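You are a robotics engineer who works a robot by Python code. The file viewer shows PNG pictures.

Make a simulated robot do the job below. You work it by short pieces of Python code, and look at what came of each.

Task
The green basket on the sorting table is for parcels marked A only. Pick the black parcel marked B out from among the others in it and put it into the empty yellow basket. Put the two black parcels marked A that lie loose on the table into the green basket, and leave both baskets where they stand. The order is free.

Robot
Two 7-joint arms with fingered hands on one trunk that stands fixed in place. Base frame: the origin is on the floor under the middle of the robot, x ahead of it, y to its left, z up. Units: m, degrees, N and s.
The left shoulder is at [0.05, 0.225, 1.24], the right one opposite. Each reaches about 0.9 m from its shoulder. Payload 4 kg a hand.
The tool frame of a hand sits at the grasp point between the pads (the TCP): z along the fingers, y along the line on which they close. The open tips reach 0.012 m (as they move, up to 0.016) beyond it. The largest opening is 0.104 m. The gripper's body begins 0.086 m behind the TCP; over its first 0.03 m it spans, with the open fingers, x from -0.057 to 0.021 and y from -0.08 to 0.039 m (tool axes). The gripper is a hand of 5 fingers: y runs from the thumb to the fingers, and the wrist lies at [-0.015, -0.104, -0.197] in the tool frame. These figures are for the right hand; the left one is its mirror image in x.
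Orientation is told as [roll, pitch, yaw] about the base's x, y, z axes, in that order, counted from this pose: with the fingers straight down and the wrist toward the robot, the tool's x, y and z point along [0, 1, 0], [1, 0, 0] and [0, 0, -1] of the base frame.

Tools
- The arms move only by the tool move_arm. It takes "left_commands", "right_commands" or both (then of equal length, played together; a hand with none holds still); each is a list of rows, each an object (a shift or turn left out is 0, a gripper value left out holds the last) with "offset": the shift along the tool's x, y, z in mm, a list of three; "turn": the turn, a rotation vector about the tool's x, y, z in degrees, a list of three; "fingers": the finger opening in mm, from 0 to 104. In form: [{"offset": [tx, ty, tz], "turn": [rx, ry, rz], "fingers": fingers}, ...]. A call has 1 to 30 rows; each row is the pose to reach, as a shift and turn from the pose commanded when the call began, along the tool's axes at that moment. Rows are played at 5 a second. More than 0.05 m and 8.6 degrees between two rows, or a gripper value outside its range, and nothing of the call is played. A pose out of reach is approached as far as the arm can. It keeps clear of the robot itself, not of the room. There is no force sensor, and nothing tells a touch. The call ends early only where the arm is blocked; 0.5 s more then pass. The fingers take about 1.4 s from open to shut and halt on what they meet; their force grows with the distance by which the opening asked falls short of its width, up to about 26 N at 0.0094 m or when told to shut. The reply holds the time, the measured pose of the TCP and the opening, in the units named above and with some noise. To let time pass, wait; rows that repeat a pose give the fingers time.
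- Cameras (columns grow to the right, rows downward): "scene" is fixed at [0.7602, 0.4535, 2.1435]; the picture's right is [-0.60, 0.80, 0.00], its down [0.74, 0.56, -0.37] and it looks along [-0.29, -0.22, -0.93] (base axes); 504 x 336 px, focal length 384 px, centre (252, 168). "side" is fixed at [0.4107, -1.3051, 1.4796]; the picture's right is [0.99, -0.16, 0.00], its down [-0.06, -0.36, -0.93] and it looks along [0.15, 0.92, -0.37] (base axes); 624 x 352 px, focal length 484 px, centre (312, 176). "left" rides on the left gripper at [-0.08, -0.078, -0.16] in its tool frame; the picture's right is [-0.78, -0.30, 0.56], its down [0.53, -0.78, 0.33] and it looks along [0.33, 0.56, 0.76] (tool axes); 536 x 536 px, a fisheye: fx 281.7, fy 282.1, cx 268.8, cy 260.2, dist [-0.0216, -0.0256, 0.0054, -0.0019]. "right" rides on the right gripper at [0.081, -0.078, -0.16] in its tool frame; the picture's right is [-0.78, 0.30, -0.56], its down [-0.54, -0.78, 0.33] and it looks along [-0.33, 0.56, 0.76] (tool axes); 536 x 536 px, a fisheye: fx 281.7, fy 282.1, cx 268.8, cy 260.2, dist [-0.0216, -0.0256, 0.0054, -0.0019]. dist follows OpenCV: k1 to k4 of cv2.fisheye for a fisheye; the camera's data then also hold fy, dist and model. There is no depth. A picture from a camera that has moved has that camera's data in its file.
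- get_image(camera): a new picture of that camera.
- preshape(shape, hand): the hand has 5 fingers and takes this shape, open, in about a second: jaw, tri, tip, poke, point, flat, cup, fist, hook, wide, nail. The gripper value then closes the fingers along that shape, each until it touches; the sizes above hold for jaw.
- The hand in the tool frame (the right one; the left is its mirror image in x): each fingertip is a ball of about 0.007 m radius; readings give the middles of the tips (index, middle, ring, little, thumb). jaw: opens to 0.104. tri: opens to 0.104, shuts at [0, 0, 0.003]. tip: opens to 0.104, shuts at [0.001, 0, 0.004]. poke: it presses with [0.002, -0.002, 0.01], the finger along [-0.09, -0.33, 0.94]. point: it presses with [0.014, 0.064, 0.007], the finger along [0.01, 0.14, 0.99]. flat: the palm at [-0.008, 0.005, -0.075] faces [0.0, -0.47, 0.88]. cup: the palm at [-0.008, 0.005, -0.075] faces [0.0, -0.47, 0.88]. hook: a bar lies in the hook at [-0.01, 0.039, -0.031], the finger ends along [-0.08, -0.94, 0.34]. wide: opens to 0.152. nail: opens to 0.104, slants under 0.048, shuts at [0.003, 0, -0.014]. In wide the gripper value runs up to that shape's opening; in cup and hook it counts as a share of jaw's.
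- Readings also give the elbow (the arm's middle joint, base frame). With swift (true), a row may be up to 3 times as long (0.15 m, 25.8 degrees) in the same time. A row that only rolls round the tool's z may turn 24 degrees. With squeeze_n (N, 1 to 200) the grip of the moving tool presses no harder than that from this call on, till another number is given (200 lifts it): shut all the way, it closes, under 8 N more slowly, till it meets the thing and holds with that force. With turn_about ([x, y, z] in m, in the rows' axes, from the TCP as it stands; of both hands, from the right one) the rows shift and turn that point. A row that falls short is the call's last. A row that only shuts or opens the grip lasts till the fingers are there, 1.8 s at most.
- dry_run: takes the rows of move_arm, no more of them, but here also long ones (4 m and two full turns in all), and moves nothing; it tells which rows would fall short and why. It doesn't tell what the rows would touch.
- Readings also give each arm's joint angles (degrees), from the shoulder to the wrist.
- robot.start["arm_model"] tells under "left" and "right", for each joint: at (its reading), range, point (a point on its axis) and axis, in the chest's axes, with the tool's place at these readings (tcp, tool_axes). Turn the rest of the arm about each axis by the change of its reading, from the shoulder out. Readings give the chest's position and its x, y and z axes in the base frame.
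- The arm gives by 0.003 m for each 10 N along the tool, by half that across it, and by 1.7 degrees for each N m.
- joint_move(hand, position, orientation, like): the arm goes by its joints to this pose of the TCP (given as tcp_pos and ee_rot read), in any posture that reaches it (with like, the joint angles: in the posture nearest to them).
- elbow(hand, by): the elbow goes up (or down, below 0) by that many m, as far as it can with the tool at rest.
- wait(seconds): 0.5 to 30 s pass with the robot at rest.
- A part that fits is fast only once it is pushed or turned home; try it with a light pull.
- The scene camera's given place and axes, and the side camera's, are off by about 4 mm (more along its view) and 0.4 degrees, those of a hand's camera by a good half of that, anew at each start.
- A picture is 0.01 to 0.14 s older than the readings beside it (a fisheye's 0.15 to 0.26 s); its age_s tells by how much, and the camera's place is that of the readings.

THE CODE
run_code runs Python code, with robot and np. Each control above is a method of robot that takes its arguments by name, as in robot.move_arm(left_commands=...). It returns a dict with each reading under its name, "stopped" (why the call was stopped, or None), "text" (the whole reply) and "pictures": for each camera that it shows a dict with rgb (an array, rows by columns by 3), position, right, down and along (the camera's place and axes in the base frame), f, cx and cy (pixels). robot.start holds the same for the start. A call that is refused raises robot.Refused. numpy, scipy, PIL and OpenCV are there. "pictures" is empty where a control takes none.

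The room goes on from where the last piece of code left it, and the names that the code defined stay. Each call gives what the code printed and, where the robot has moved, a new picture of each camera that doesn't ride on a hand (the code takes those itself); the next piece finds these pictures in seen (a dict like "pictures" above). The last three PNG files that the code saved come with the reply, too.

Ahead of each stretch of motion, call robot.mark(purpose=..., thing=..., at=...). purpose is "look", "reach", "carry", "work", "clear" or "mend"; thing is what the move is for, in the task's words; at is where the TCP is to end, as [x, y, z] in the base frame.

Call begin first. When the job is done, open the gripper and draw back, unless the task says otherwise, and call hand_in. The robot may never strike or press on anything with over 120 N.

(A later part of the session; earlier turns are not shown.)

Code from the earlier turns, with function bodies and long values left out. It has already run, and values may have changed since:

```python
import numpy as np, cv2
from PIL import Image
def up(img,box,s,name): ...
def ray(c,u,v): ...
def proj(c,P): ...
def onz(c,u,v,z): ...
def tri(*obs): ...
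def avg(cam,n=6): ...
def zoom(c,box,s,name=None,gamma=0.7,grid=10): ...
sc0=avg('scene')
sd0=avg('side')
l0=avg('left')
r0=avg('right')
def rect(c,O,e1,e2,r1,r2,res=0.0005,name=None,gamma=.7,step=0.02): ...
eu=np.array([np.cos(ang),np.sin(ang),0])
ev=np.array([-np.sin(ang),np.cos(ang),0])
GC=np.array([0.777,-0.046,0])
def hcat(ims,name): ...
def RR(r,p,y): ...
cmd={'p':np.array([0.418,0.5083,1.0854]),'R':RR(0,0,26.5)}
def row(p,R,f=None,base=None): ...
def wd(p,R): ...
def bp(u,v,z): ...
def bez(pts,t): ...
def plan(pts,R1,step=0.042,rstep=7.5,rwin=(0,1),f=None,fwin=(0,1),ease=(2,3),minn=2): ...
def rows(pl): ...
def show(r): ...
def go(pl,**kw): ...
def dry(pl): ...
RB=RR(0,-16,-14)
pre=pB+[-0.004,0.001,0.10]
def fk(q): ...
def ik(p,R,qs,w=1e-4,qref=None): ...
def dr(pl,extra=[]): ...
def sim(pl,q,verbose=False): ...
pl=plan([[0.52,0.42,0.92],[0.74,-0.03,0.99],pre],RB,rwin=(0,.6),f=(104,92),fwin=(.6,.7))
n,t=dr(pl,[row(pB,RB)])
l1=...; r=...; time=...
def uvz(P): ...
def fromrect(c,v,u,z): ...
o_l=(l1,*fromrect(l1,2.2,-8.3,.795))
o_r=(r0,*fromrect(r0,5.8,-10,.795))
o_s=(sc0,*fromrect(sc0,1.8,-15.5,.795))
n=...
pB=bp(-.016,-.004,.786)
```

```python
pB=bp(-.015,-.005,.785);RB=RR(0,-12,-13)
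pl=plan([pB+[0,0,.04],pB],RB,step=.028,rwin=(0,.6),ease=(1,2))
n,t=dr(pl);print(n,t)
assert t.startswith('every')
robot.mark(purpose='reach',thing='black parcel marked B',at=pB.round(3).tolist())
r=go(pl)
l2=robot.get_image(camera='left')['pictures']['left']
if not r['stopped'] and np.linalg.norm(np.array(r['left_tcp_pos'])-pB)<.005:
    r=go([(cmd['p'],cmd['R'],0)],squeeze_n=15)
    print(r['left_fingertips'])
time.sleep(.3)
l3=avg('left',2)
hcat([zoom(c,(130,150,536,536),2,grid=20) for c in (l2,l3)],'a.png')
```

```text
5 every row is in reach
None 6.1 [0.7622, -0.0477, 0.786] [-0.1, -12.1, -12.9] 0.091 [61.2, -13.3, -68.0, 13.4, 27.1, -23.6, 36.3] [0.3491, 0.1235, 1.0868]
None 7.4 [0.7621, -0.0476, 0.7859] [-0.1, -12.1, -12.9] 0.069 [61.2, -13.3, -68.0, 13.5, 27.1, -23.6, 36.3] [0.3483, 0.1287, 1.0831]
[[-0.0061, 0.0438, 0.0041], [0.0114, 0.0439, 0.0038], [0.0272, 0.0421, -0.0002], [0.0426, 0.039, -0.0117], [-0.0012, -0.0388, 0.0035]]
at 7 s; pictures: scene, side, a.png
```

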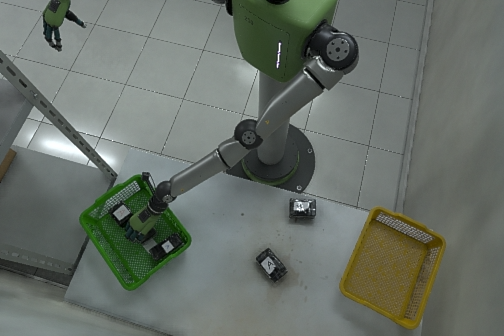

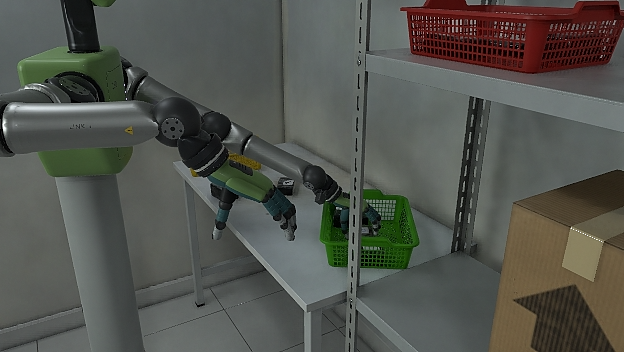

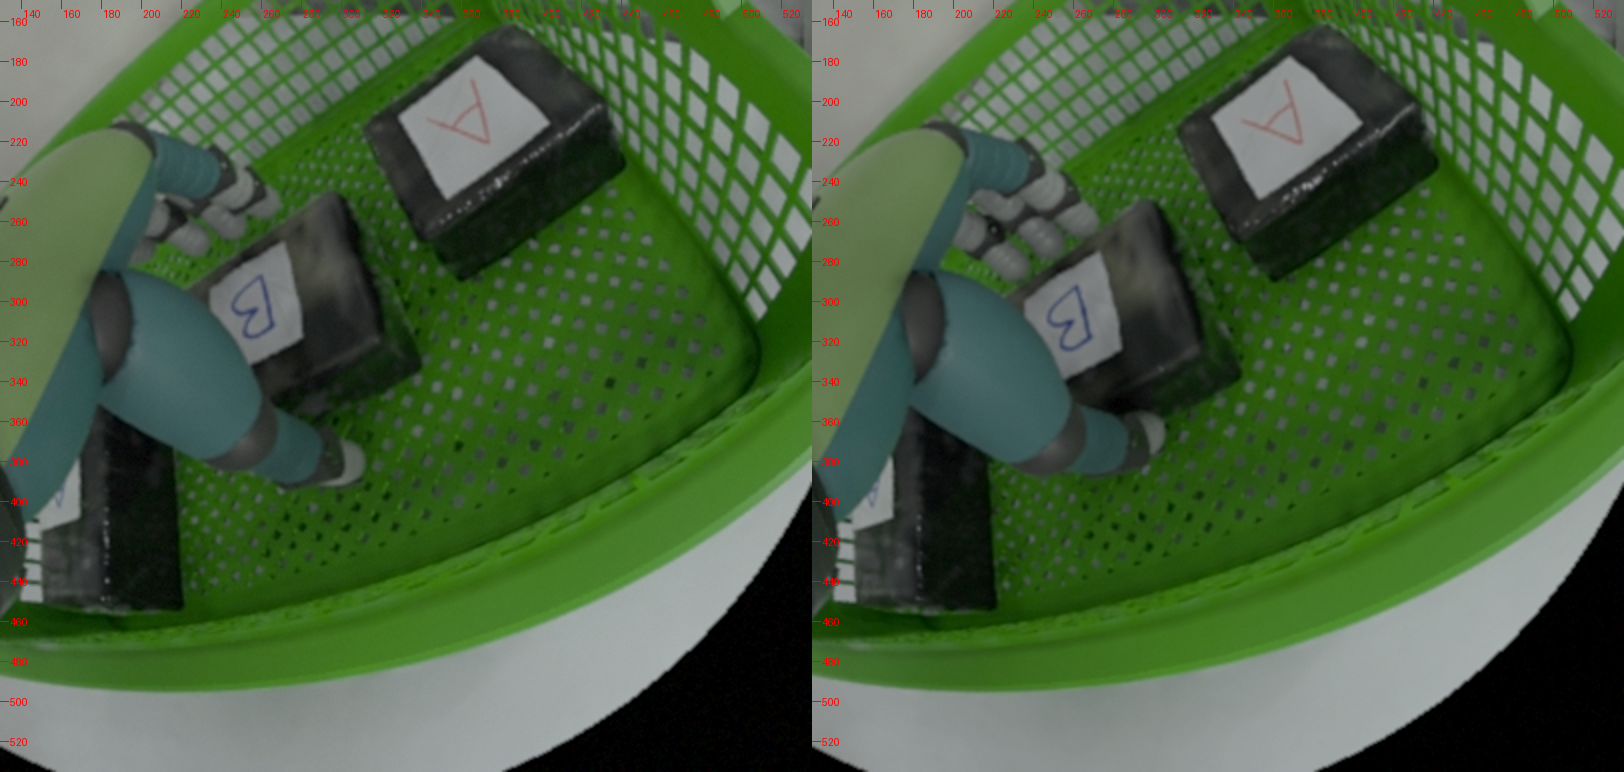

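```python
print('table edge',[onz(sc0,*p,.757).round(3) for p in [(140,150),(270,186),(335,201),(421.5,320)]],[onz(l0,*p,.757).round(3) for p in [(322,454),(470,405)]])
ya=np.radians(8);yu=np.array([np.cos(ya),np.sin(ya),0]);yv=np.array([-np.sin(ya),np.cos(ya),0]);YC=np.array([.34,.73,0])
sc1=avg('scene',3)
hcat([rect(sc1,YC+[0,0,z],yv,yu,(-.17,.17),(-.2,.2)) for z in (.762,.838)],'b.png')
q=np.array(r['left_joint angles'])
save=dict(cmd)
lift=pB+[-.012,.004,.115]
pl1=plan([pB+[0,0,.06],lift],RB,step=.035,ease=(2,0))
cmd['p']=lift
RY=RR(0,-12,45);pY=np.array([.365,.715,.787])
pl2=plan([lift+[-.02,.02,.06],[.52,.42,.96],pY+[0,0,.23],pY+[0,0,.04]],RY,step=.046,ease=(1,1),rwin=(.05,.85))
cmd.update(save)
o,e=sim(pl1+pl2,q,True);print(len(pl1),len(pl2))
```

```text
table edge [array([ 0.529, -0.273,  0.757]), array([0.342, 0.226, 0.757]), array([0.244, 0.455, 0.757]), array([0.421, 0.911, 0.757])] [array([0.204, 0.594, 0.757]), array([0.301, 0.334, 0.757])]
[ 0.761 -0.047  0.795] [ 61. -10. -69.  21.  25. -28.  39.] 0.0 [0.35 0.15 1.08]
[ 0.761 -0.047  0.814] [ 61.  -6. -69.  30.  24. -33.  41.] 0.0 [0.35 0.17 1.08]
[ 0.758 -0.047  0.843] [ 61.  -3. -68.  39.  23. -39.  43.] 0.0 [0.36 0.19 1.08]
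[ 0.755 -0.045  0.872] [ 62.   0. -68.  46.  24. -44.  43.] 0.0 [0.36 0.21 1.08]
[ 0.749 -0.043  0.9  ] [ 63.   3. -67.  52.  25. -49.  44.] 0.0 [0.37 0.22 1.09]
[ 0.74  -0.029  0.914] [ 63.   6. -67.  59.  25. -52.  44.] 0.0 [0.36 0.25 1.09]
[0.72  0.008 0.927] [ 61.  14. -66.  70.  25. -57.  46.] 0.0 [0.36 0.29 1.08]
[0.701 0.046 0.935] [ 59.  20. -65.  80.  25. -61.  48.] 0.0 [0.34 0.33 1.08]
[0.681 0.085 0.941] [ 58.  27. -64.  88.  24. -64.  51.] 0.0 [0.33 0.37 1.08]
[0.662 0.124 0.946] [ 56.  33. -62.  94.  24. -67.  54.] 0.0 [0.31 0.4  1.08]
[0.642 0.163 0.95 ] [ 54.  38. -61. 100.  24. -69.  57.] 0.0 [0.29 0.43 1.08]
[0.622 0.203 0.954] [ 51.  44. -59. 105.  23. -71.  60.] 0.0 [0.26 0.46 1.08]
[0.603 0.242 0.956] [ 49.  50. -57. 110.  24. -72.  63.] 0.0 [0.24 0.48 1.09]
[0.583 0.281 0.959] [ 47.  56. -56. 113.  24. -73.  66.] 0.0 [0.21 0.5  1.1 ]
[0.564 0.321 0.961] [ 45.  62. -54. 116.  25. -73.  69.] 0.0 [0.19 0.53 1.12]
[0.544 0.36  0.962] [ 42.  68. -53. 118.  25. -72.  73.] 0.0 [0.16 0.54 1.14]
[0.525 0.399 0.963] [ 40.  74. -53. 120.  26. -70.  77.] 0.0 [0.13 0.56 1.16]
[0.505 0.439 0.962] [ 38.  81. -53. 120.  27. -67.  81.] 0.0 [0.1  0.57 1.19]
[0.485 0.478 0.961] [ 36.  87. -54. 120.  27. -63.  86.] 0.0 [0.08 0.57 1.22]
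[0.466 0.517 0.958] [ 34.  92. -56. 119.  28. -58.  90.] 0.0 [0.06 0.58 1.24]
[0.446 0.557 0.954] [ 33.  97. -59. 117.  27. -53.  93.] 0.0 [0.04 0.57 1.27]
[0.426 0.595 0.947] [ 32. 101. -62. 114.  26. -48.  97.] 0.0 [0.03 0.57 1.29]
[0.407 0.633 0.936] [ 32. 103. -66. 110.  25. -42. 100.] 0.0 [0.02 0.57 1.3 ]
[0.389 0.669 0.918] [ 31. 104. -70. 105.  21. -36. 104.] 0.0 [0.02 0.57 1.3 ]
[0.374 0.698 0.889] [ 31. 102. -75.  99.  14. -30. 110.] 0.0 [0.03 0.57 1.29]
[0.366 0.713 0.849] [ 31.  98. -80.  93.   5. -27. 119.] 0.0 [0.04 0.57 1.27]
[0.365 0.715 0.827] [ 31.  95. -82.  90.   1. -27. 123.] 0.0 [0.05 0.58 1.25]
5 22
at 7 s; pictures: b.png
```

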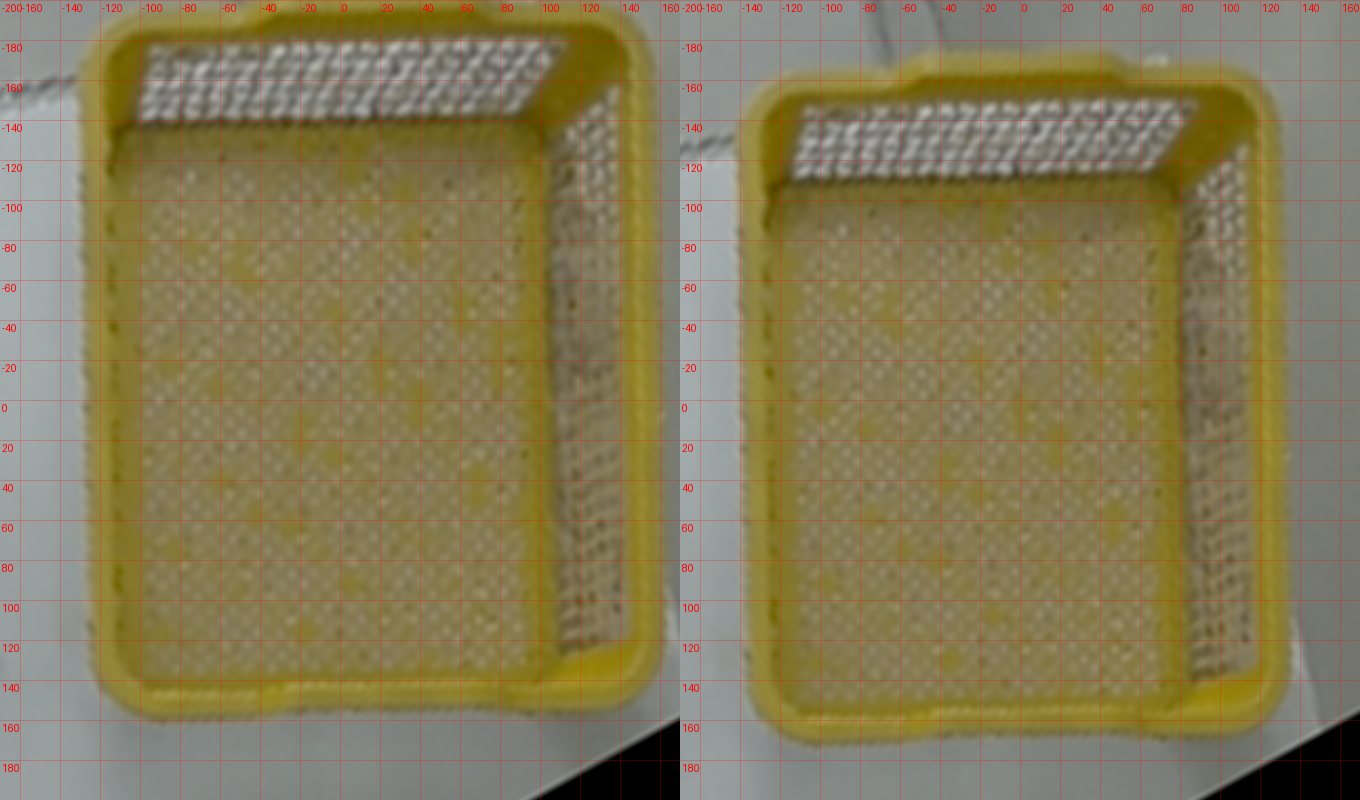

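```python
robot.mark(purpose='carry',thing='black parcel marked B',at=pY.round(3).tolist())
pl1=plan([pB+[0,0,.06],lift],RB,step=.035,ease=(2,1))
r=go(pl1);print(r['left_fingertips'])
time.sleep(.25)
l4=avg('left',2)
hcat([zoom(c,(130,150,536,536),2,grid=20) for c in (l3,l4)],'a.png')
```

```text
None 8.9 [0.7487, -0.0434, 0.9003] [-0.1, -12.1, -12.9] 0.0679 [68.1, 4.1, -78.8, 52.3, 31.0, -46.3, 50.8] [0.3765, 0.2284, 1.1109]
[[-0.0058, 0.0427, 0.0047], [0.0109, 0.0436, 0.0042], [0.0289, 0.0414, 0.0], [0.0431, 0.0401, -0.0124], [-0.0012, -0.0388, 0.0035]]
at 9 s; pictures: scene, side, a.png
```

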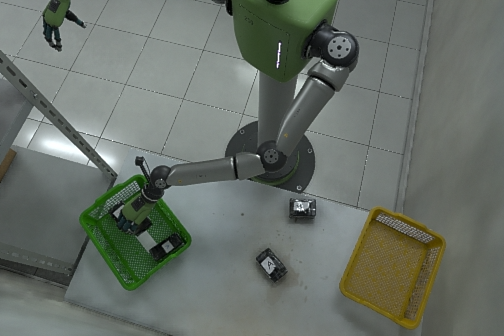

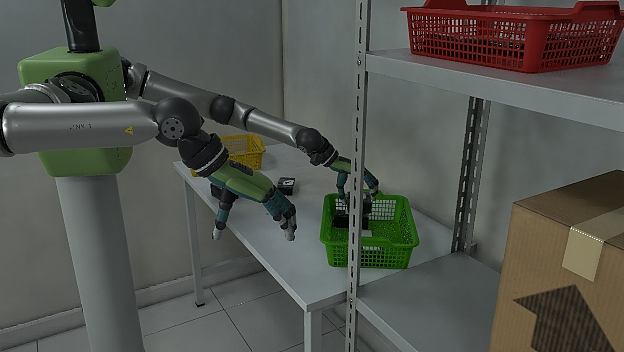

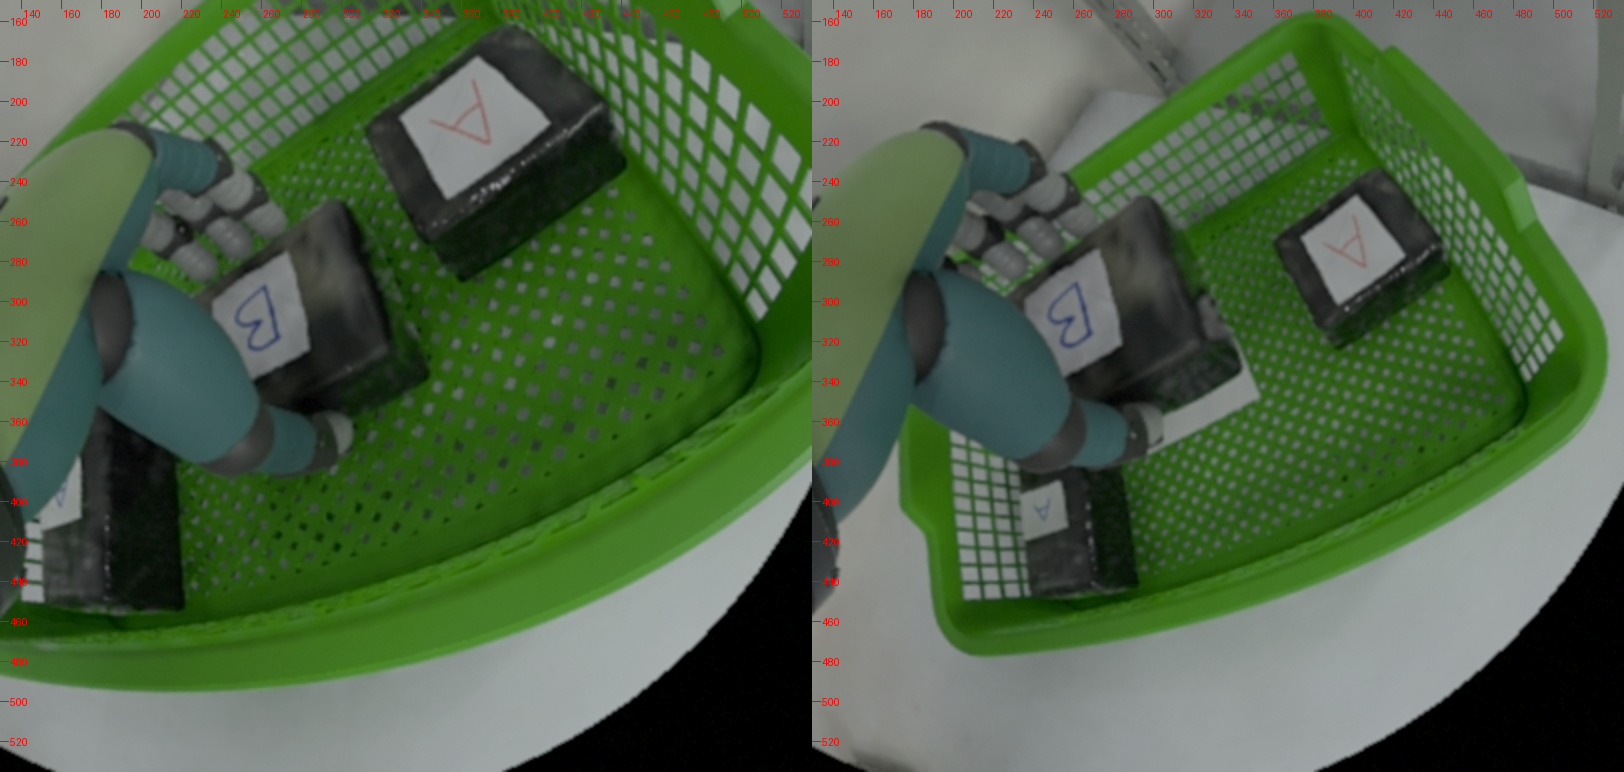

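```python
RY=RR(0,-12,50);pY=np.array([.36,.72,.786])
pl2=plan([lift+[-.02,.03,.06],[.62,.50,.93],pY+[0,0,.24],pY+[0,0,.05]],RY,step=.046,ease=(2,0),rwin=(.05,.85))
pl2+= [(pY+[0,0,dz],RY,None) for dz in (.024,.008,0)]
o,e=sim(pl2,np.array(r['left_joint angles']),True)
n,t=dr(pl2);print(n,t)
assert t.startswith('every')
robot.mark(purpose='carry',thing='black parcel marked B',at=pY.round(3).tolist())
r=go(pl2)
time.sleep(.25)
l5=avg('left',2)
hcat([zoom(c,(130,150,536,536),2,grid=20) for c in (l4,l5)],'a.png')
```

```text
[ 0.745 -0.033  0.909] [ 69.   7. -79.  56.  32. -48.  51.] 0.0 [0.38 0.25 1.12]
[ 0.736 -0.007  0.919] [ 68.  12. -78.  64.  32. -50.  51.] 0.0 [0.37 0.28 1.12]
[0.723 0.035 0.927] [ 68.  19. -77.  72.  31. -53.  54.] 0.0 [0.36 0.32 1.12]
[0.709 0.077 0.933] [ 67.  26. -77.  79.  30. -56.  56.] 0.0 [0.35 0.36 1.12]
[0.695 0.118 0.937] [ 66.  32. -76.  85.  30. -58.  59.] 0.0 [0.33 0.39 1.12]
[0.68 0.16 0.94] [ 65.  37. -75.  91.  29. -60.  61.] 0.0 [0.31 0.42 1.12]
[0.665 0.201 0.943] [ 64.  43. -74.  95.  28. -62.  64.] 0.0 [0.29 0.45 1.13]
[0.649 0.242 0.946] [ 62.  48. -73.  99.  28. -64.  67.] 0.0 [0.27 0.47 1.13]
[0.631 0.283 0.948] [ 61.  54. -72. 103.  27. -65.  70.] 0.0 [0.25 0.5  1.14]
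[0.614 0.324 0.95 ] [ 60.  59. -72. 105.  27. -66.  73.] 0.0 [0.22 0.51 1.15]
[0.595 0.364 0.952] [ 59.  64. -71. 108.  27. -67.  75.] 0.0 [0.2  0.53 1.16]
[0.575 0.404 0.954] [ 57.  69. -70. 109.  28. -66.  78.] 0.0 [0.17 0.55 1.17]
[0.555 0.443 0.955] [ 56.  74. -70. 110.  28. -66.  81.] 0.0 [0.15 0.56 1.18]
[0.534 0.482 0.955] [ 55.  79. -71. 111.  29. -64.  83.] 0.0 [0.12 0.57 1.2 ]
[0.511 0.52  0.955] [ 54.  84. -71. 111.  29. -62.  86.] 0.0 [0.1  0.57 1.21]
[0.488 0.558 0.953] [ 53.  89. -72. 110.  30. -59.  88.] 0.0 [0.08 0.57 1.23]
[0.464 0.595 0.95 ] [ 51.  93. -74. 109.  30. -56.  90.] 0.0 [0.05 0.58 1.24]
[0.438 0.63  0.944] [ 50.  97. -76. 107.  30. -51.  92.] 0.0 [0.04 0.57 1.26]
[0.412 0.664 0.932] [ 49. 100. -79. 105.  29. -46.  95.] 0.0 [0.02 0.57 1.27]
[0.386 0.694 0.913] [ 48. 102. -83. 101.  25. -39.  99.] 0.0 [0.01 0.57 1.28]
[0.366 0.714 0.879] [ 47. 100. -89.  97.  17. -33. 107.] 0.0 [0.02 0.57 1.27]
[0.36  0.72  0.836] [ 46.  96. -94.  92.   8. -31. 117.] 0.0 [0.04 0.58 1.25]
[0.36 0.72 0.81] [ 44.  93. -96.  88.   4. -31. 123.] 0.0 [0.05 0.58 1.24]
[0.36  0.72  0.794] [ 44.  91. -97.  86.   1. -31. 127.] 0.0 [0.06 0.58 1.23]
[0.36  0.72  0.786] [ 43.  90. -97.  85.  -1. -31. 129.] 0.0 [0.06 0.57 1.22]
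25 every row is in reach
None 14.2 [0.3611, 0.7189, 0.7882] [0.0, -12.2, 50.1] 0.0662 [42.3, 89.6, -96.0, 85.4, -0.4, -31.2, 128.5] [0.0631, 0.576, 1.2213]
at 14 s; pictures: scene, side, a.png
```

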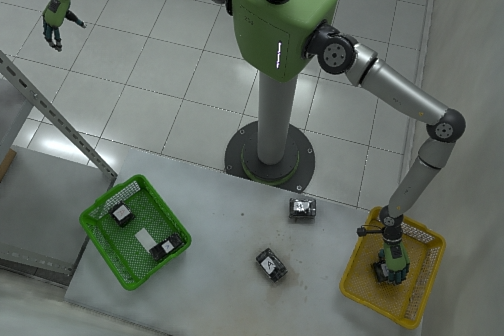

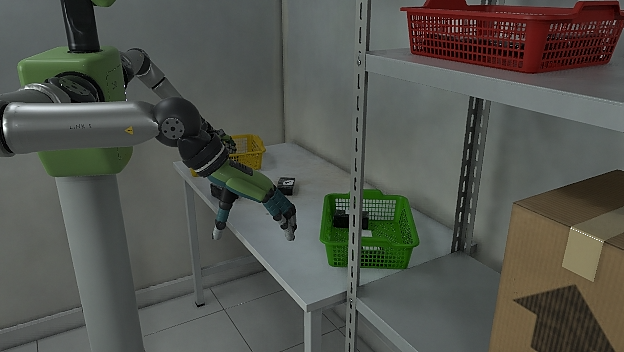

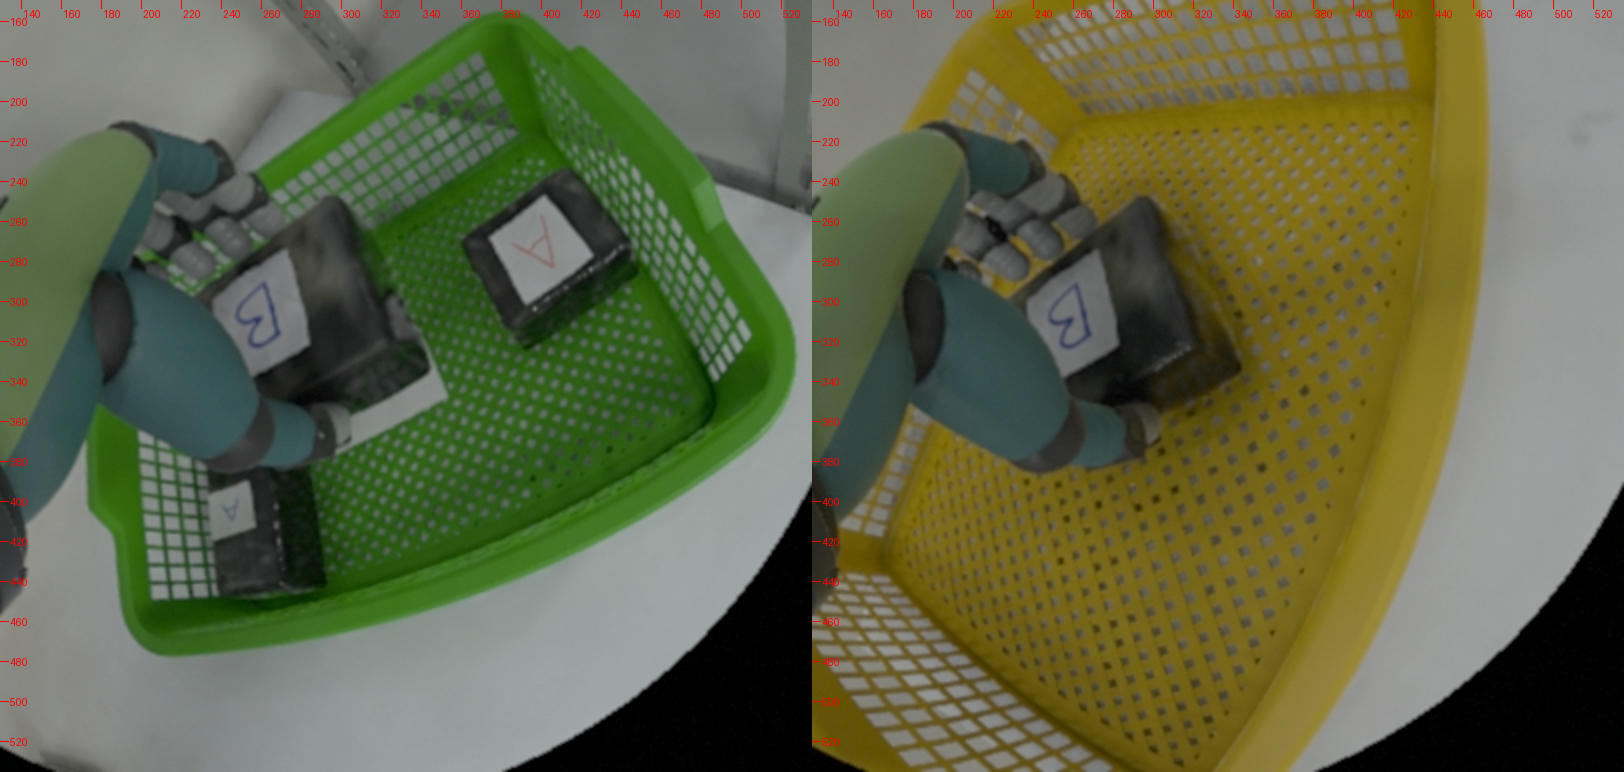

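```python
sc2=avg('scene',4);sd2=avg('side',4)
hcat([rect(c,GC+[0,0,.762],ev,eu,(-.17,.17),(-.15,.13)) for c in (l2,l4)],'a.png')
hcat([rect(c,GC+[0,0,z],ev,eu,(-.17,.17),(-.15,.13)) for c,z in ((sc2,.80),(l1,.805))],'b.png')
zoom(sd2,(205,160,305,215),12,'c.png')
```

```text
at 14 s; pictures: a.png, b.png, c.png
```

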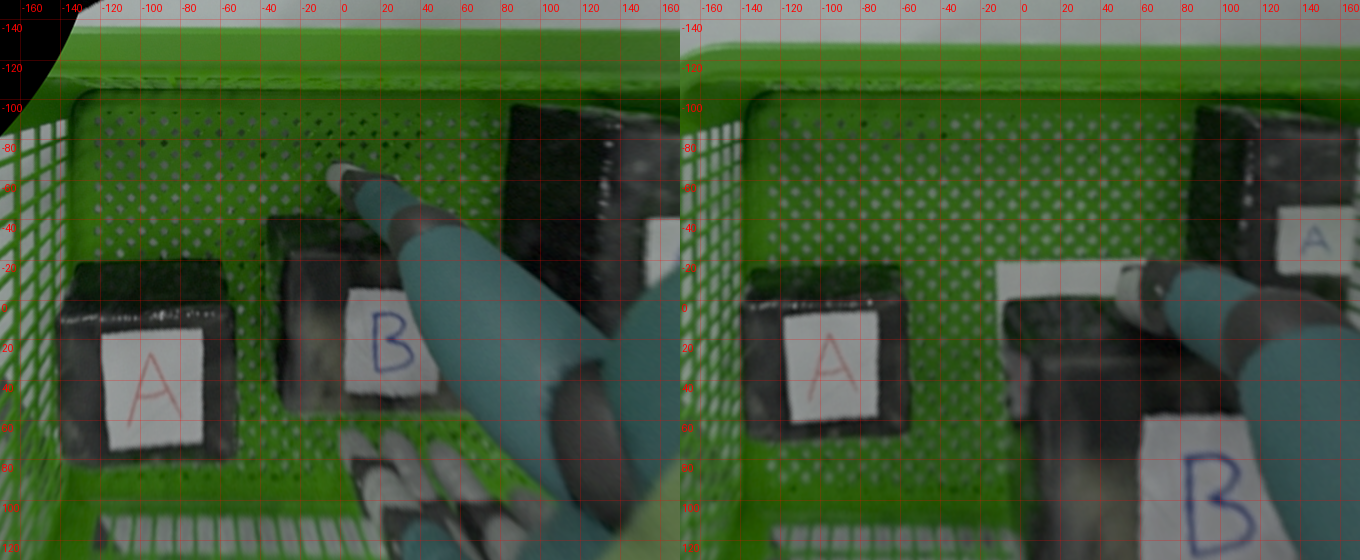

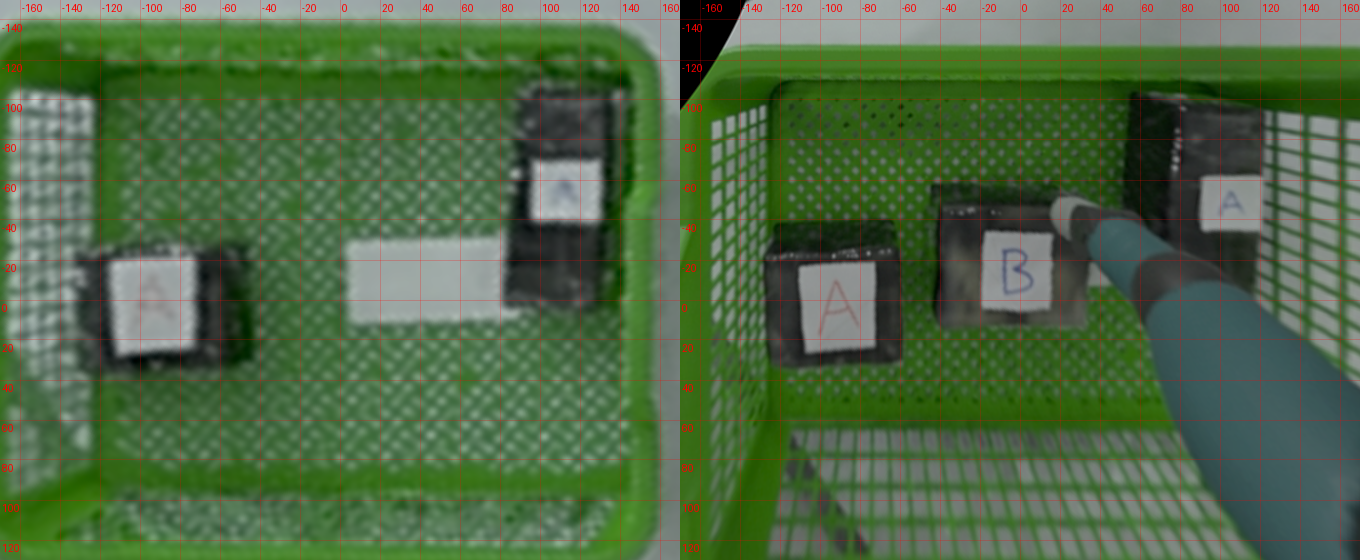

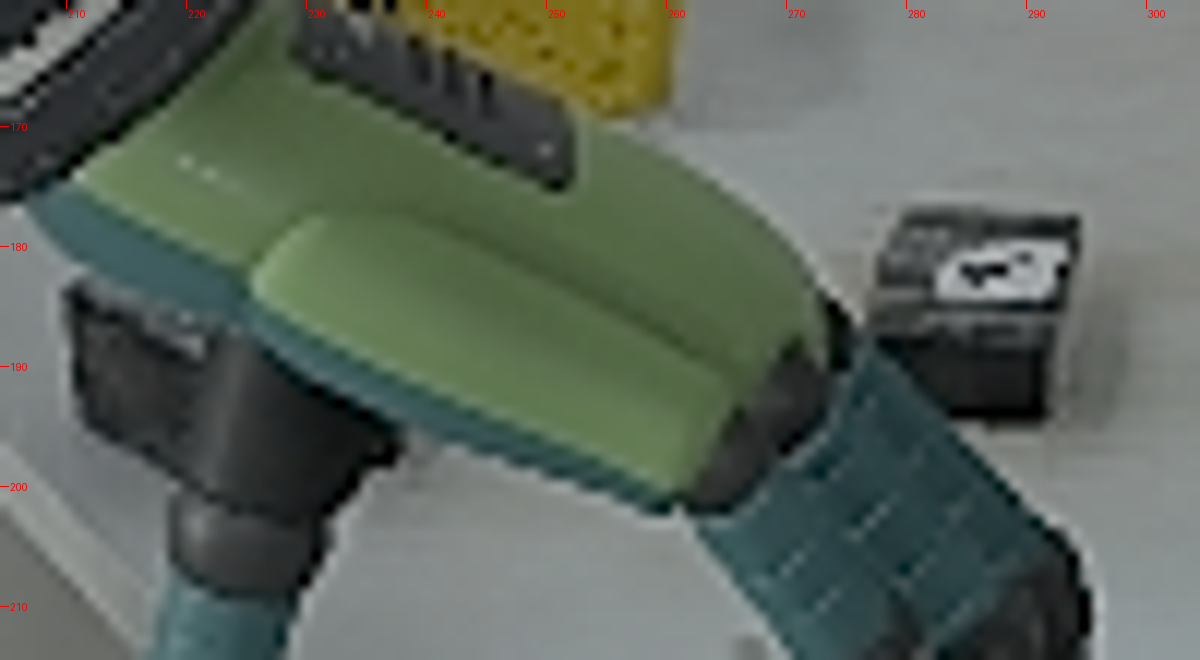

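```python
from scipy.optimize import differential_evolution
def rsd(P,c,h,a): # signed distance of points to a rectangle
    d=P-np.asarray(c);ca,sa=np.cos(a),np.sin(a)
    q=np.abs(np.stack([d[:,0]*ca+d[:,1]*sa,-d[:,0]*sa+d[:,1]*ca],1))-h
    return np.linalg.norm(np.maximum(q,0),axis=1)+np.minimum(q.max(1),0)
tt=np.linspace(-1,1,9);UN=np.array([(a,b) for a in tt for b in (-1,1)]+[(b,a) for a in tt for b in (-1,1)])
fixed=[((.008,-.096),np.array([.029,.037]),0.03),((-.047,.104),np.array([.052,.023]),0.04)]
def loc(P,c,a):
    ca,sa=np.cos(a),np.sin(a);return np.asarray(c)+np.stack([P[:,0]*ca-P[:,1]*sa,P[:,0]*sa+P[:,1]*ca],1)
def wall(P,m=0): return np.min([P[:,0]+.105+m,P[:,1]+.135+m,.135+m-P[:,1]])
def clear(x,h,obs,pit):
    u,v,ph,gx=x;a=np.radians(ph)
    body=loc(UN*h,(u,v),a)
    th=loc(np.array([[-(h[0]+.012),-gx]]),(u,v),a)
    fi=loc(np.array([[h[0]+.014,-gx+k] for k in (-.006,.011,.028,.043)]),(u,v),a)
    c=[wall(body),wall(th,.002)-.008,wall(fi,.002)-.01]
    for oc,oh,oa in obs:
        c+=[min(rsd(body,oc,oh,oa).min(),rsd(loc(UN*oh,oc,oa),(u,v),h,a).min()),rsd(th,oc,oh,oa).min()-.009,rsd(fi,oc,oh,oa).min()-.011]
    t=loc(np.array([[-.002,-gx]]),(u,v),a)[0]
    w=wd(bp(t[0],t[1],.786),RR(0,pit,-13+ph))
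    return min(c),w,c
hF=np.array([.031,.052]);hN=np.array([.031,.047])
res={}
for name,(h1,h2) in dict(FN=(hF,hN),NF=(hN,hF)).items():
  for seed in (0,1):
    def cost(x):
        c1,w1,_=clear(x[:4],h1,fixed,-13)
        c2,w2,_=clear(x[4:],h2,fixed+[(x[:2],h1,np.radians(x[2]))],-13)
        return -min(c1,c2)+5*max(0,w1-.681)+5*max(0,w2-.681)
    s=differential_evolution(cost,[(-.08,.03),(-.09,.05),(-60,50),(-.004,.018)]*2,seed=seed,maxiter=120,popsize=10,tol=1e-3,polish=False)
    res[name,seed]=s.x;print(name,s.fun.round(4),s.x.round(3))
```

```text
FN 0.0004 [-5.900e-02 -3.200e-02  8.217e+00  1.700e-02 -6.000e-03  3.400e-02
  8.313e+00 -3.000e-03]
FN 0.005 [-0.057  0.031 -0.767  0.    -0.055  0.031 -0.761  0.008]
NF 0.0004 [-6.0000e-02 -3.3000e-02  1.0083e+01  1.8000e-02 -7.0000e-03  2.9000e-02
  8.1850e+00 -4.0000e-03]
NF 0.005 [-2.0000e-02  8.0000e-03 -1.0341e+01 -4.0000e-03 -1.7000e-02  7.0000e-03
 -1.0341e+01  5.0000e-03]
at 14 s; pictures: none, as the robot has not moved
```

```python
UN=np.vstack([UN,[[0,0],[.5,.5],[-.5,.5],[.5,-.5],[-.5,-.5]]])
np.set_printoptions(suppress=True)
t0=time.time()
for name,(h1,h2) in {'Fl,Nw':(hF[::-1],hN),'Nl,Fw':(hN[::-1],hF),'Fw,Nl':(hF,hN[::-1]),'Nw,Fl':(hN,hF[::-1]),'Fl,Nl':(hF[::-1],hN[::-1])}.items():
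  for seed in (0,):
    def cost(x):
        c1,w1,_=clear(x[:4],h1,fixed,-13)
        c2,w2,_=clear(x[4:],h2,fixed+[(x[:2],h1,np.radians(x[2]))],-13)
        return -min(c1,c2)+5*max(0,w1-.681)+5*max(0,w2-.681)
    s=differential_evolution(cost,[(-.08,.03),(-.09,.06),(-50,40),(-.004,.014)]*2,seed=seed,maxiter=130,popsize=9,tol=1e-3,polish=False)
    res[name,seed]=s.x;print(name,s.fun.round(4),s.x.round(3),round(time.time()-t0))
```

```text
Fl,Nw -0.0033 [-0.005  0.048  2.295 -0.003 -0.054 -0.036 -9.158 -0.004] 19
Nl,Fw -0.0028 [-0.004  0.049  2.133 -0.002 -0.054 -0.039 -6.221 -0.004] 37
Fw,Nl -0.0028 [-0.054 -0.039 -6.209 -0.004 -0.004  0.049  1.901 -0.003] 54
Nw,Fl -0.0035 [-0.054 -0.037 -8.279 -0.004 -0.006  0.04  -6.726  0.012] 68
Fl,Nl -0.0059 [-0.028 -0.023  2.298  0.007 -0.029  0.045  2.297  0.005] 80
at 14 s; pictures: none, as the robot has not moved
```

```python
def clear2(x,h,obs,z):
    u,v,ph,gx,pit,rol=x
    c,w,cs=clear((u,v,ph,gx),h,obs,pit)
    t=loc(np.array([[-.002,-gx]]),(u,v),np.radians(ph))[0]
    return c,wd(bp(t[0],t[1],z),RR(rol,pit,-13+ph)),cs
for name,(h1,h2,z1,z2) in {'NF':(hN,hF,.79,.787),'FN':(hF,hN,.786,.793)}.items():
  for seed in (0,1):
    def cost(x):
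        c1,w1,_=clear2((*x[:4],-8,0),h1,fixed,z1)
        c2,w2,_=clear2(x[4:],h2,fixed+[(x[:2],h1,np.radians(x[2]))],z2)
        return -min(c1,c2)-.1*(c1+c2)+5*max(0,w1-.682)+5*max(0,w2-.682)
    s=differential_evolution(cost,[(-.08,-.04),(-.09,-.02),(-30,30),(-.022,.018),(-.03,.03),(0,.05),(-40,50),(-.015,.018),(-15 if name=='NF' else -19,-8),(-8,8)],seed=seed,maxiter=130,popsize=8,tol=1e-3,polish=False)
    x=s.x;res[name,seed]=x;print(name,s.fun.round(4),x.round(3))
    print('  ',np.round(clear2((*x[:4],-8,0),h1,fixed,z1)[2],3),np.round(clear2(x[4:],h2,fixed+[(x[:2],h1,np.radians(x[2]))],z2)[2],3))
```

```text
NF -0.0034 [ -0.056  -0.055  -6.725  -0.022   0.004   0.025  17.829  -0.014 -14.904
  -7.525]
   [0.013 0.003 0.083 0.003 0.071 0.004 0.084 0.098 0.067] [0.051 0.058 0.034 0.025 0.078 0.094 0.003 0.047 0.013 0.003 0.026 0.076]
NF 0.0013 [ -0.055  -0.07    5.805  -0.022  -0.003   0.032   2.224   0.    -14.253
  -5.539]
   [ 0.014 -0.001  0.077 -0.001  0.069 -0.001  0.102  0.123  0.072] [ 0.05   0.054  0.051  0.039  0.084  0.075 -0.001  0.042  0.025 -0.001
  0.042  0.075]
FN -0.0066 [ -0.057  -0.048 -13.566  -0.022   0.013   0.03   18.249  -0.015 -18.908
  -7.999]
   [0.006 0.005 0.084 0.006 0.075 0.006 0.07  0.086 0.067] [0.051 0.066 0.028 0.035 0.082 0.101 0.006 0.042 0.021 0.006 0.021 0.077]
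FN -0.0062 [ -0.057  -0.047 -12.864  -0.022   0.013   0.031  16.98   -0.013 -18.972
  -7.774]
   [0.007 0.005 0.085 0.005 0.075 0.006 0.07  0.087 0.066] [0.05  0.067 0.03  0.036 0.082 0.099 0.005 0.042 0.023 0.005 0.02  0.076]
at 14 s; pictures: none, as the robot has not moved
```

```python
cF=np.array([.580,.402,0]);yF=-13.3
def ex(y): return np.array([-np.sin(np.radians(y)),np.cos(np.radians(y)),0])
RF=RR(0,-2,yF);preF=cF+.02*ex(yF)+[0,0,.86]
pl1=plan([pY+[0,0,.03],pY+[0,0,.06]],RY,step=.03,ease=(1,0),f=(88,88))
save=dict(cmd);cmd['p']=pl1[-1][0]
pl2=plan([pY+[0,0,.19],preF+[-.03,.06,.10],preF],RF,step=.045,ease=(0,2),rwin=(.1,.9),f=(88,90))
cmd.update(save)
pl=pl1+pl2
o,e=sim(pl,np.array(r['left_joint angles']),True)
n,t=dr(pl);print(n,t)
assert t.startswith('every')
robot.mark(purpose='clear',thing='black parcel marked B',at=pY.round(3).tolist())
r=go([(cmd['p'],cmd['R'],88)])
robot.mark(purpose='reach',thing='loose black parcel marked A (the farther one)',at=preF.round(3).tolist())
r=go(pl)
time.sleep(.3)
l6=avg('left',3)
zoom(l6,(0,0,536,536),2,'a.png',grid=20)
ey=lambda y:np.array([np.cos(np.radians(y)),np.sin(np.radians(y)),0])
hcat([rect(c,cF+[0,0,.792],ex(yF),ey(yF),(-.08,.08),(-.07,.07),res=.0003,step=.01) for c in (l6,l0,sc0)],'b.png')
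```

```text
[0.36  0.72  0.798] [ 43.  91. -95.  87.   1. -31. 126.] 0.0 [0.06 0.58 1.23]
[0.36  0.72  0.822] [ 44.  94. -93.  90.   6. -31. 121.] 0.0 [0.05 0.58 1.24]
[0.36  0.72  0.846] [ 44.  97. -91.  93.  10. -32. 116.] 0.0 [0.03 0.57 1.26]
[0.364 0.715 0.877] [ 44. 100. -87.  96.  16. -33. 109.] 0.0 [0.02 0.57 1.27]
[0.376 0.7   0.901] [ 44. 102. -83. 100.  22. -34. 101.] 0.0 [0.01 0.57 1.28]
[0.393 0.68  0.918] [ 44. 103. -79. 102.  27. -34.  94.] 0.0 [0.01 0.57 1.28]
[0.411 0.657 0.929] [ 43. 102. -75. 104.  31. -34.  86.] 0.0 [0.02 0.57 1.28]
[0.43  0.632 0.936] [ 42. 101. -72. 104.  36. -33.  76.] 0.0 [0.02 0.57 1.28]
[0.45  0.608 0.939] [ 42.  99. -69. 104.  43. -32.  66.] 0.0 [0.03 0.57 1.27]
[0.469 0.583 0.939] [ 42.  96. -66. 103.  50. -31.  53.] 0.0 [0.04 0.58 1.26]
[0.488 0.558 0.937] [ 43.  92. -65. 101.  58. -31.  41.] 0.0 [0.06 0.58 1.24]
[0.507 0.533 0.932] [ 45.  88. -64.  99.  65. -33.  29.] 0.0 [0.08 0.57 1.23]
[0.526 0.509 0.924] [ 46.  84. -63.  96.  71. -34.  18.] 0.0 [0.1  0.57 1.21]
[0.543 0.485 0.914] [ 47.  79. -63.  93.  74. -36.  10.] 0.0 [0.12 0.57 1.19]
[0.56  0.462 0.901] [ 48.  75. -63.  90.  76. -37.   5.] 0.0 [0.14 0.56 1.17]
[0.574 0.44  0.883] [ 49.  70. -64.  88.  75. -37.   4.] 0.0 [0.16 0.55 1.16]
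[0.582 0.427 0.868] [ 48.  68. -64.  87.  72. -37.   6.] 0.0 [0.17 0.54 1.15]
[0.585 0.421 0.86 ] [ 48.  67. -65.  86.  71. -36.   7.] 0.0 [0.17 0.54 1.14]
18 every row is in reach
None 15.6 [0.3617, 0.7191, 0.7855] [0.0, -12.0, 50.1] 0.0894 [42.2, 89.4, -96.0, 85.2, -0.4, -31.2, 128.6] [0.0642, 0.5755, 1.2228]
None 19.7 [0.5845, 0.422, 0.8603] [-0.2, -1.8, -13.3] 0.0898 [48.7, 66.8, -65.6, 85.8, 71.3, -36.3, 6.8] [0.1732, 0.5398, 1.1427]
at 20 s; pictures: scene, side, a.png, b.png
```

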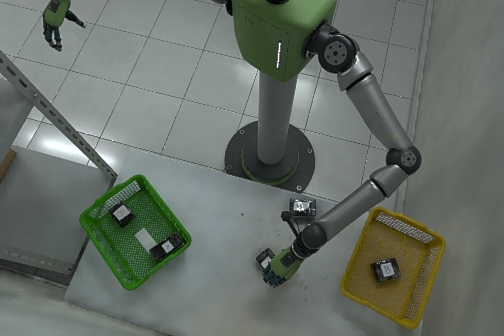

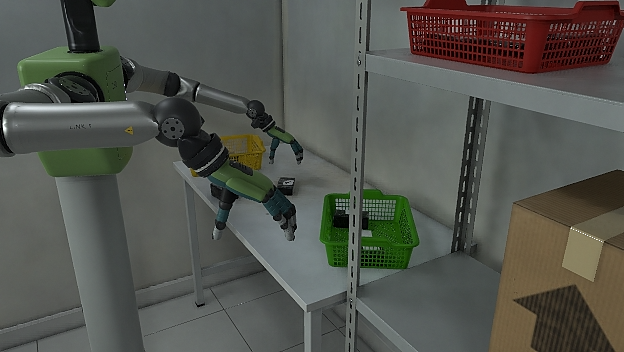

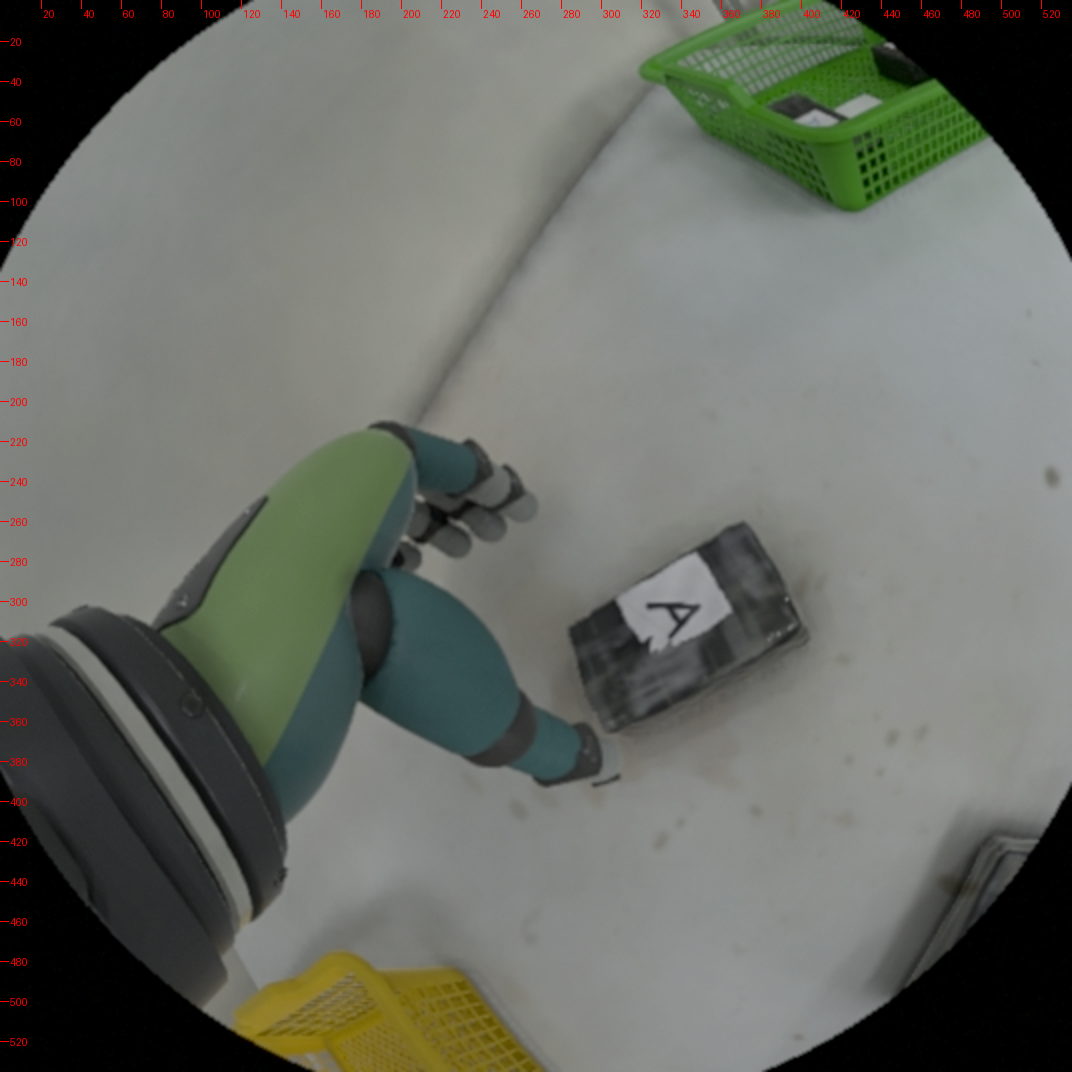

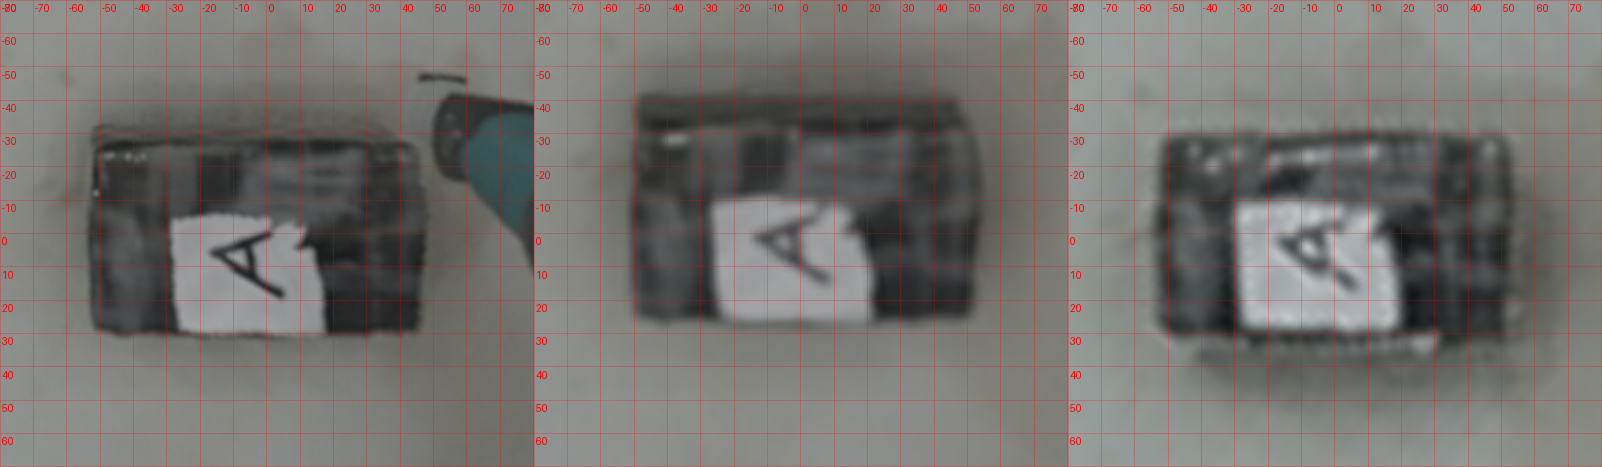

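```python
def enh(im):
    a=np.asarray(im).astype(float);m=np.median(a);return Image.fromarray(np.clip((a-m)*3+140,0,255).astype(np.uint8))
hcat([enh(rect(c,[0,0,.757],[0,1,0],[1,0,0],(.16,.52),(.38,.66),res=.0005)) for c in (l6,l0)],'a.png')
def fr(c,a,b,z=.792):return proj(c,cF+[0,0,z]+a/1000*ex(yF)+b/1000*ey(yF))
for a,b in (((-16.5,6),(-13.5,1.5)),((5,18.5),(8.5,14.5)),((-28.5,-4.5),(-26.5,-9.5))):
    print(tri((l6,*fr(l6,*a)),(l0,*fr(l0,*b))))
print(tri((l6,525,237.5),(l0,528,279.5)),tri((l6,329.5,419.5),(l0,392.5,292)),tri((l6,377.5,405),(l0,419,298)),tri((l6,445.5,368),(l0,457,302.5)))
print(l6['position'])
```

```text
(array([0.5946, 0.3877, 0.7585]), [0.0016, 0.0016])
(array([0.6092, 0.407 , 0.7681]), [0.0017, 0.0017])
(array([0.5814, 0.3769, 0.7542]), [0.0015, 0.0015])
(array([0.5024, 0.2001, 0.7322]), [0.0024, 0.0024]) (array([0.5165, 0.4842, 0.7271]), [0.0012, 0.0012]) (array([0.4992, 0.433 , 0.7255]), [0.0006, 0.0006]) (array([0.4827, 0.3581, 0.7205]), [0.0006, 0.0006])
[0.4859 0.3628 1.0168]
at 20 s; pictures: a.png
```

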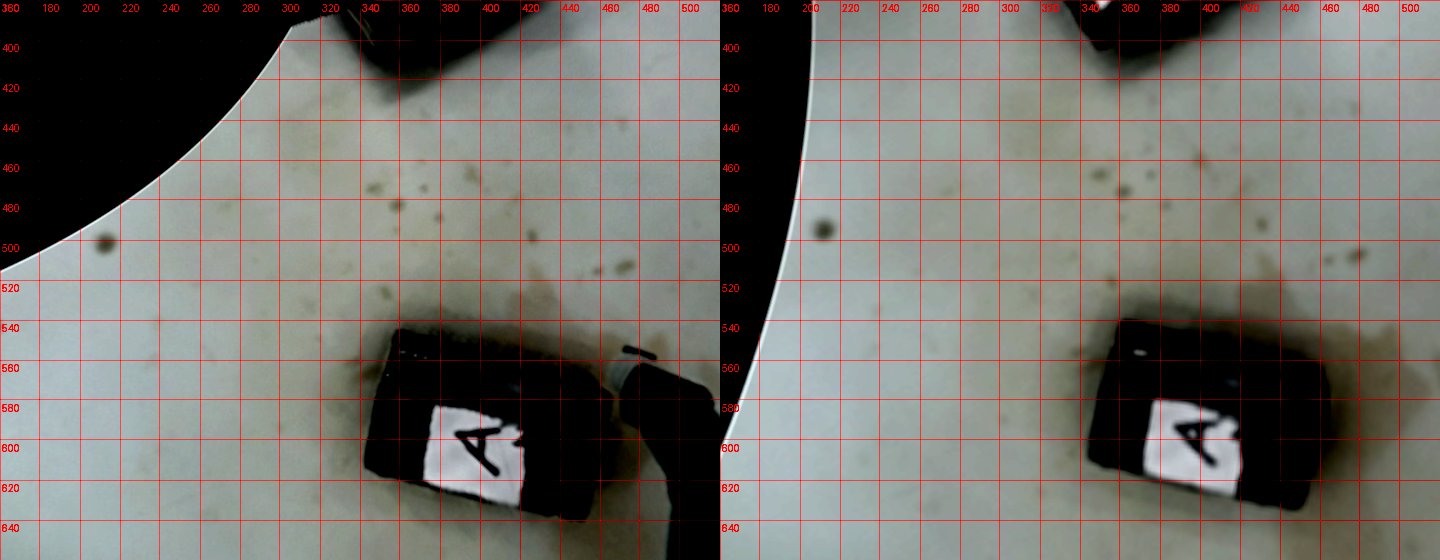

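```python
def tile(ims,n,name):
    w,h=ims[0].size;o=Image.new('RGB',(w*n,h*((len(ims)+n-1)//n)))
    for i,m in enumerate(ims):o.paste(m,((i%n)*w,(i//n)*h))
    o.save(name)
tile([rect(c,GC+[0,0,.797],ev,eu,(-.14,.14),(-.075,.045),res=.00035,step=.01) for c in (l1,l2,l4,sc0,r0,sc2)],2,'a.png')
hcat([enh(rect(sc0,[0,0,.757],[0,1,0],[1,0,0],(.16,.52),(.28,.66),res=.0005)),rect(l0,[0,0,.80],[0,1,0],[1,0,0],(.30,.45),(.28,.43),res=.0003,step=.01)],'b.png')
```

```text
at 20 s; pictures: a.png, b.png
```

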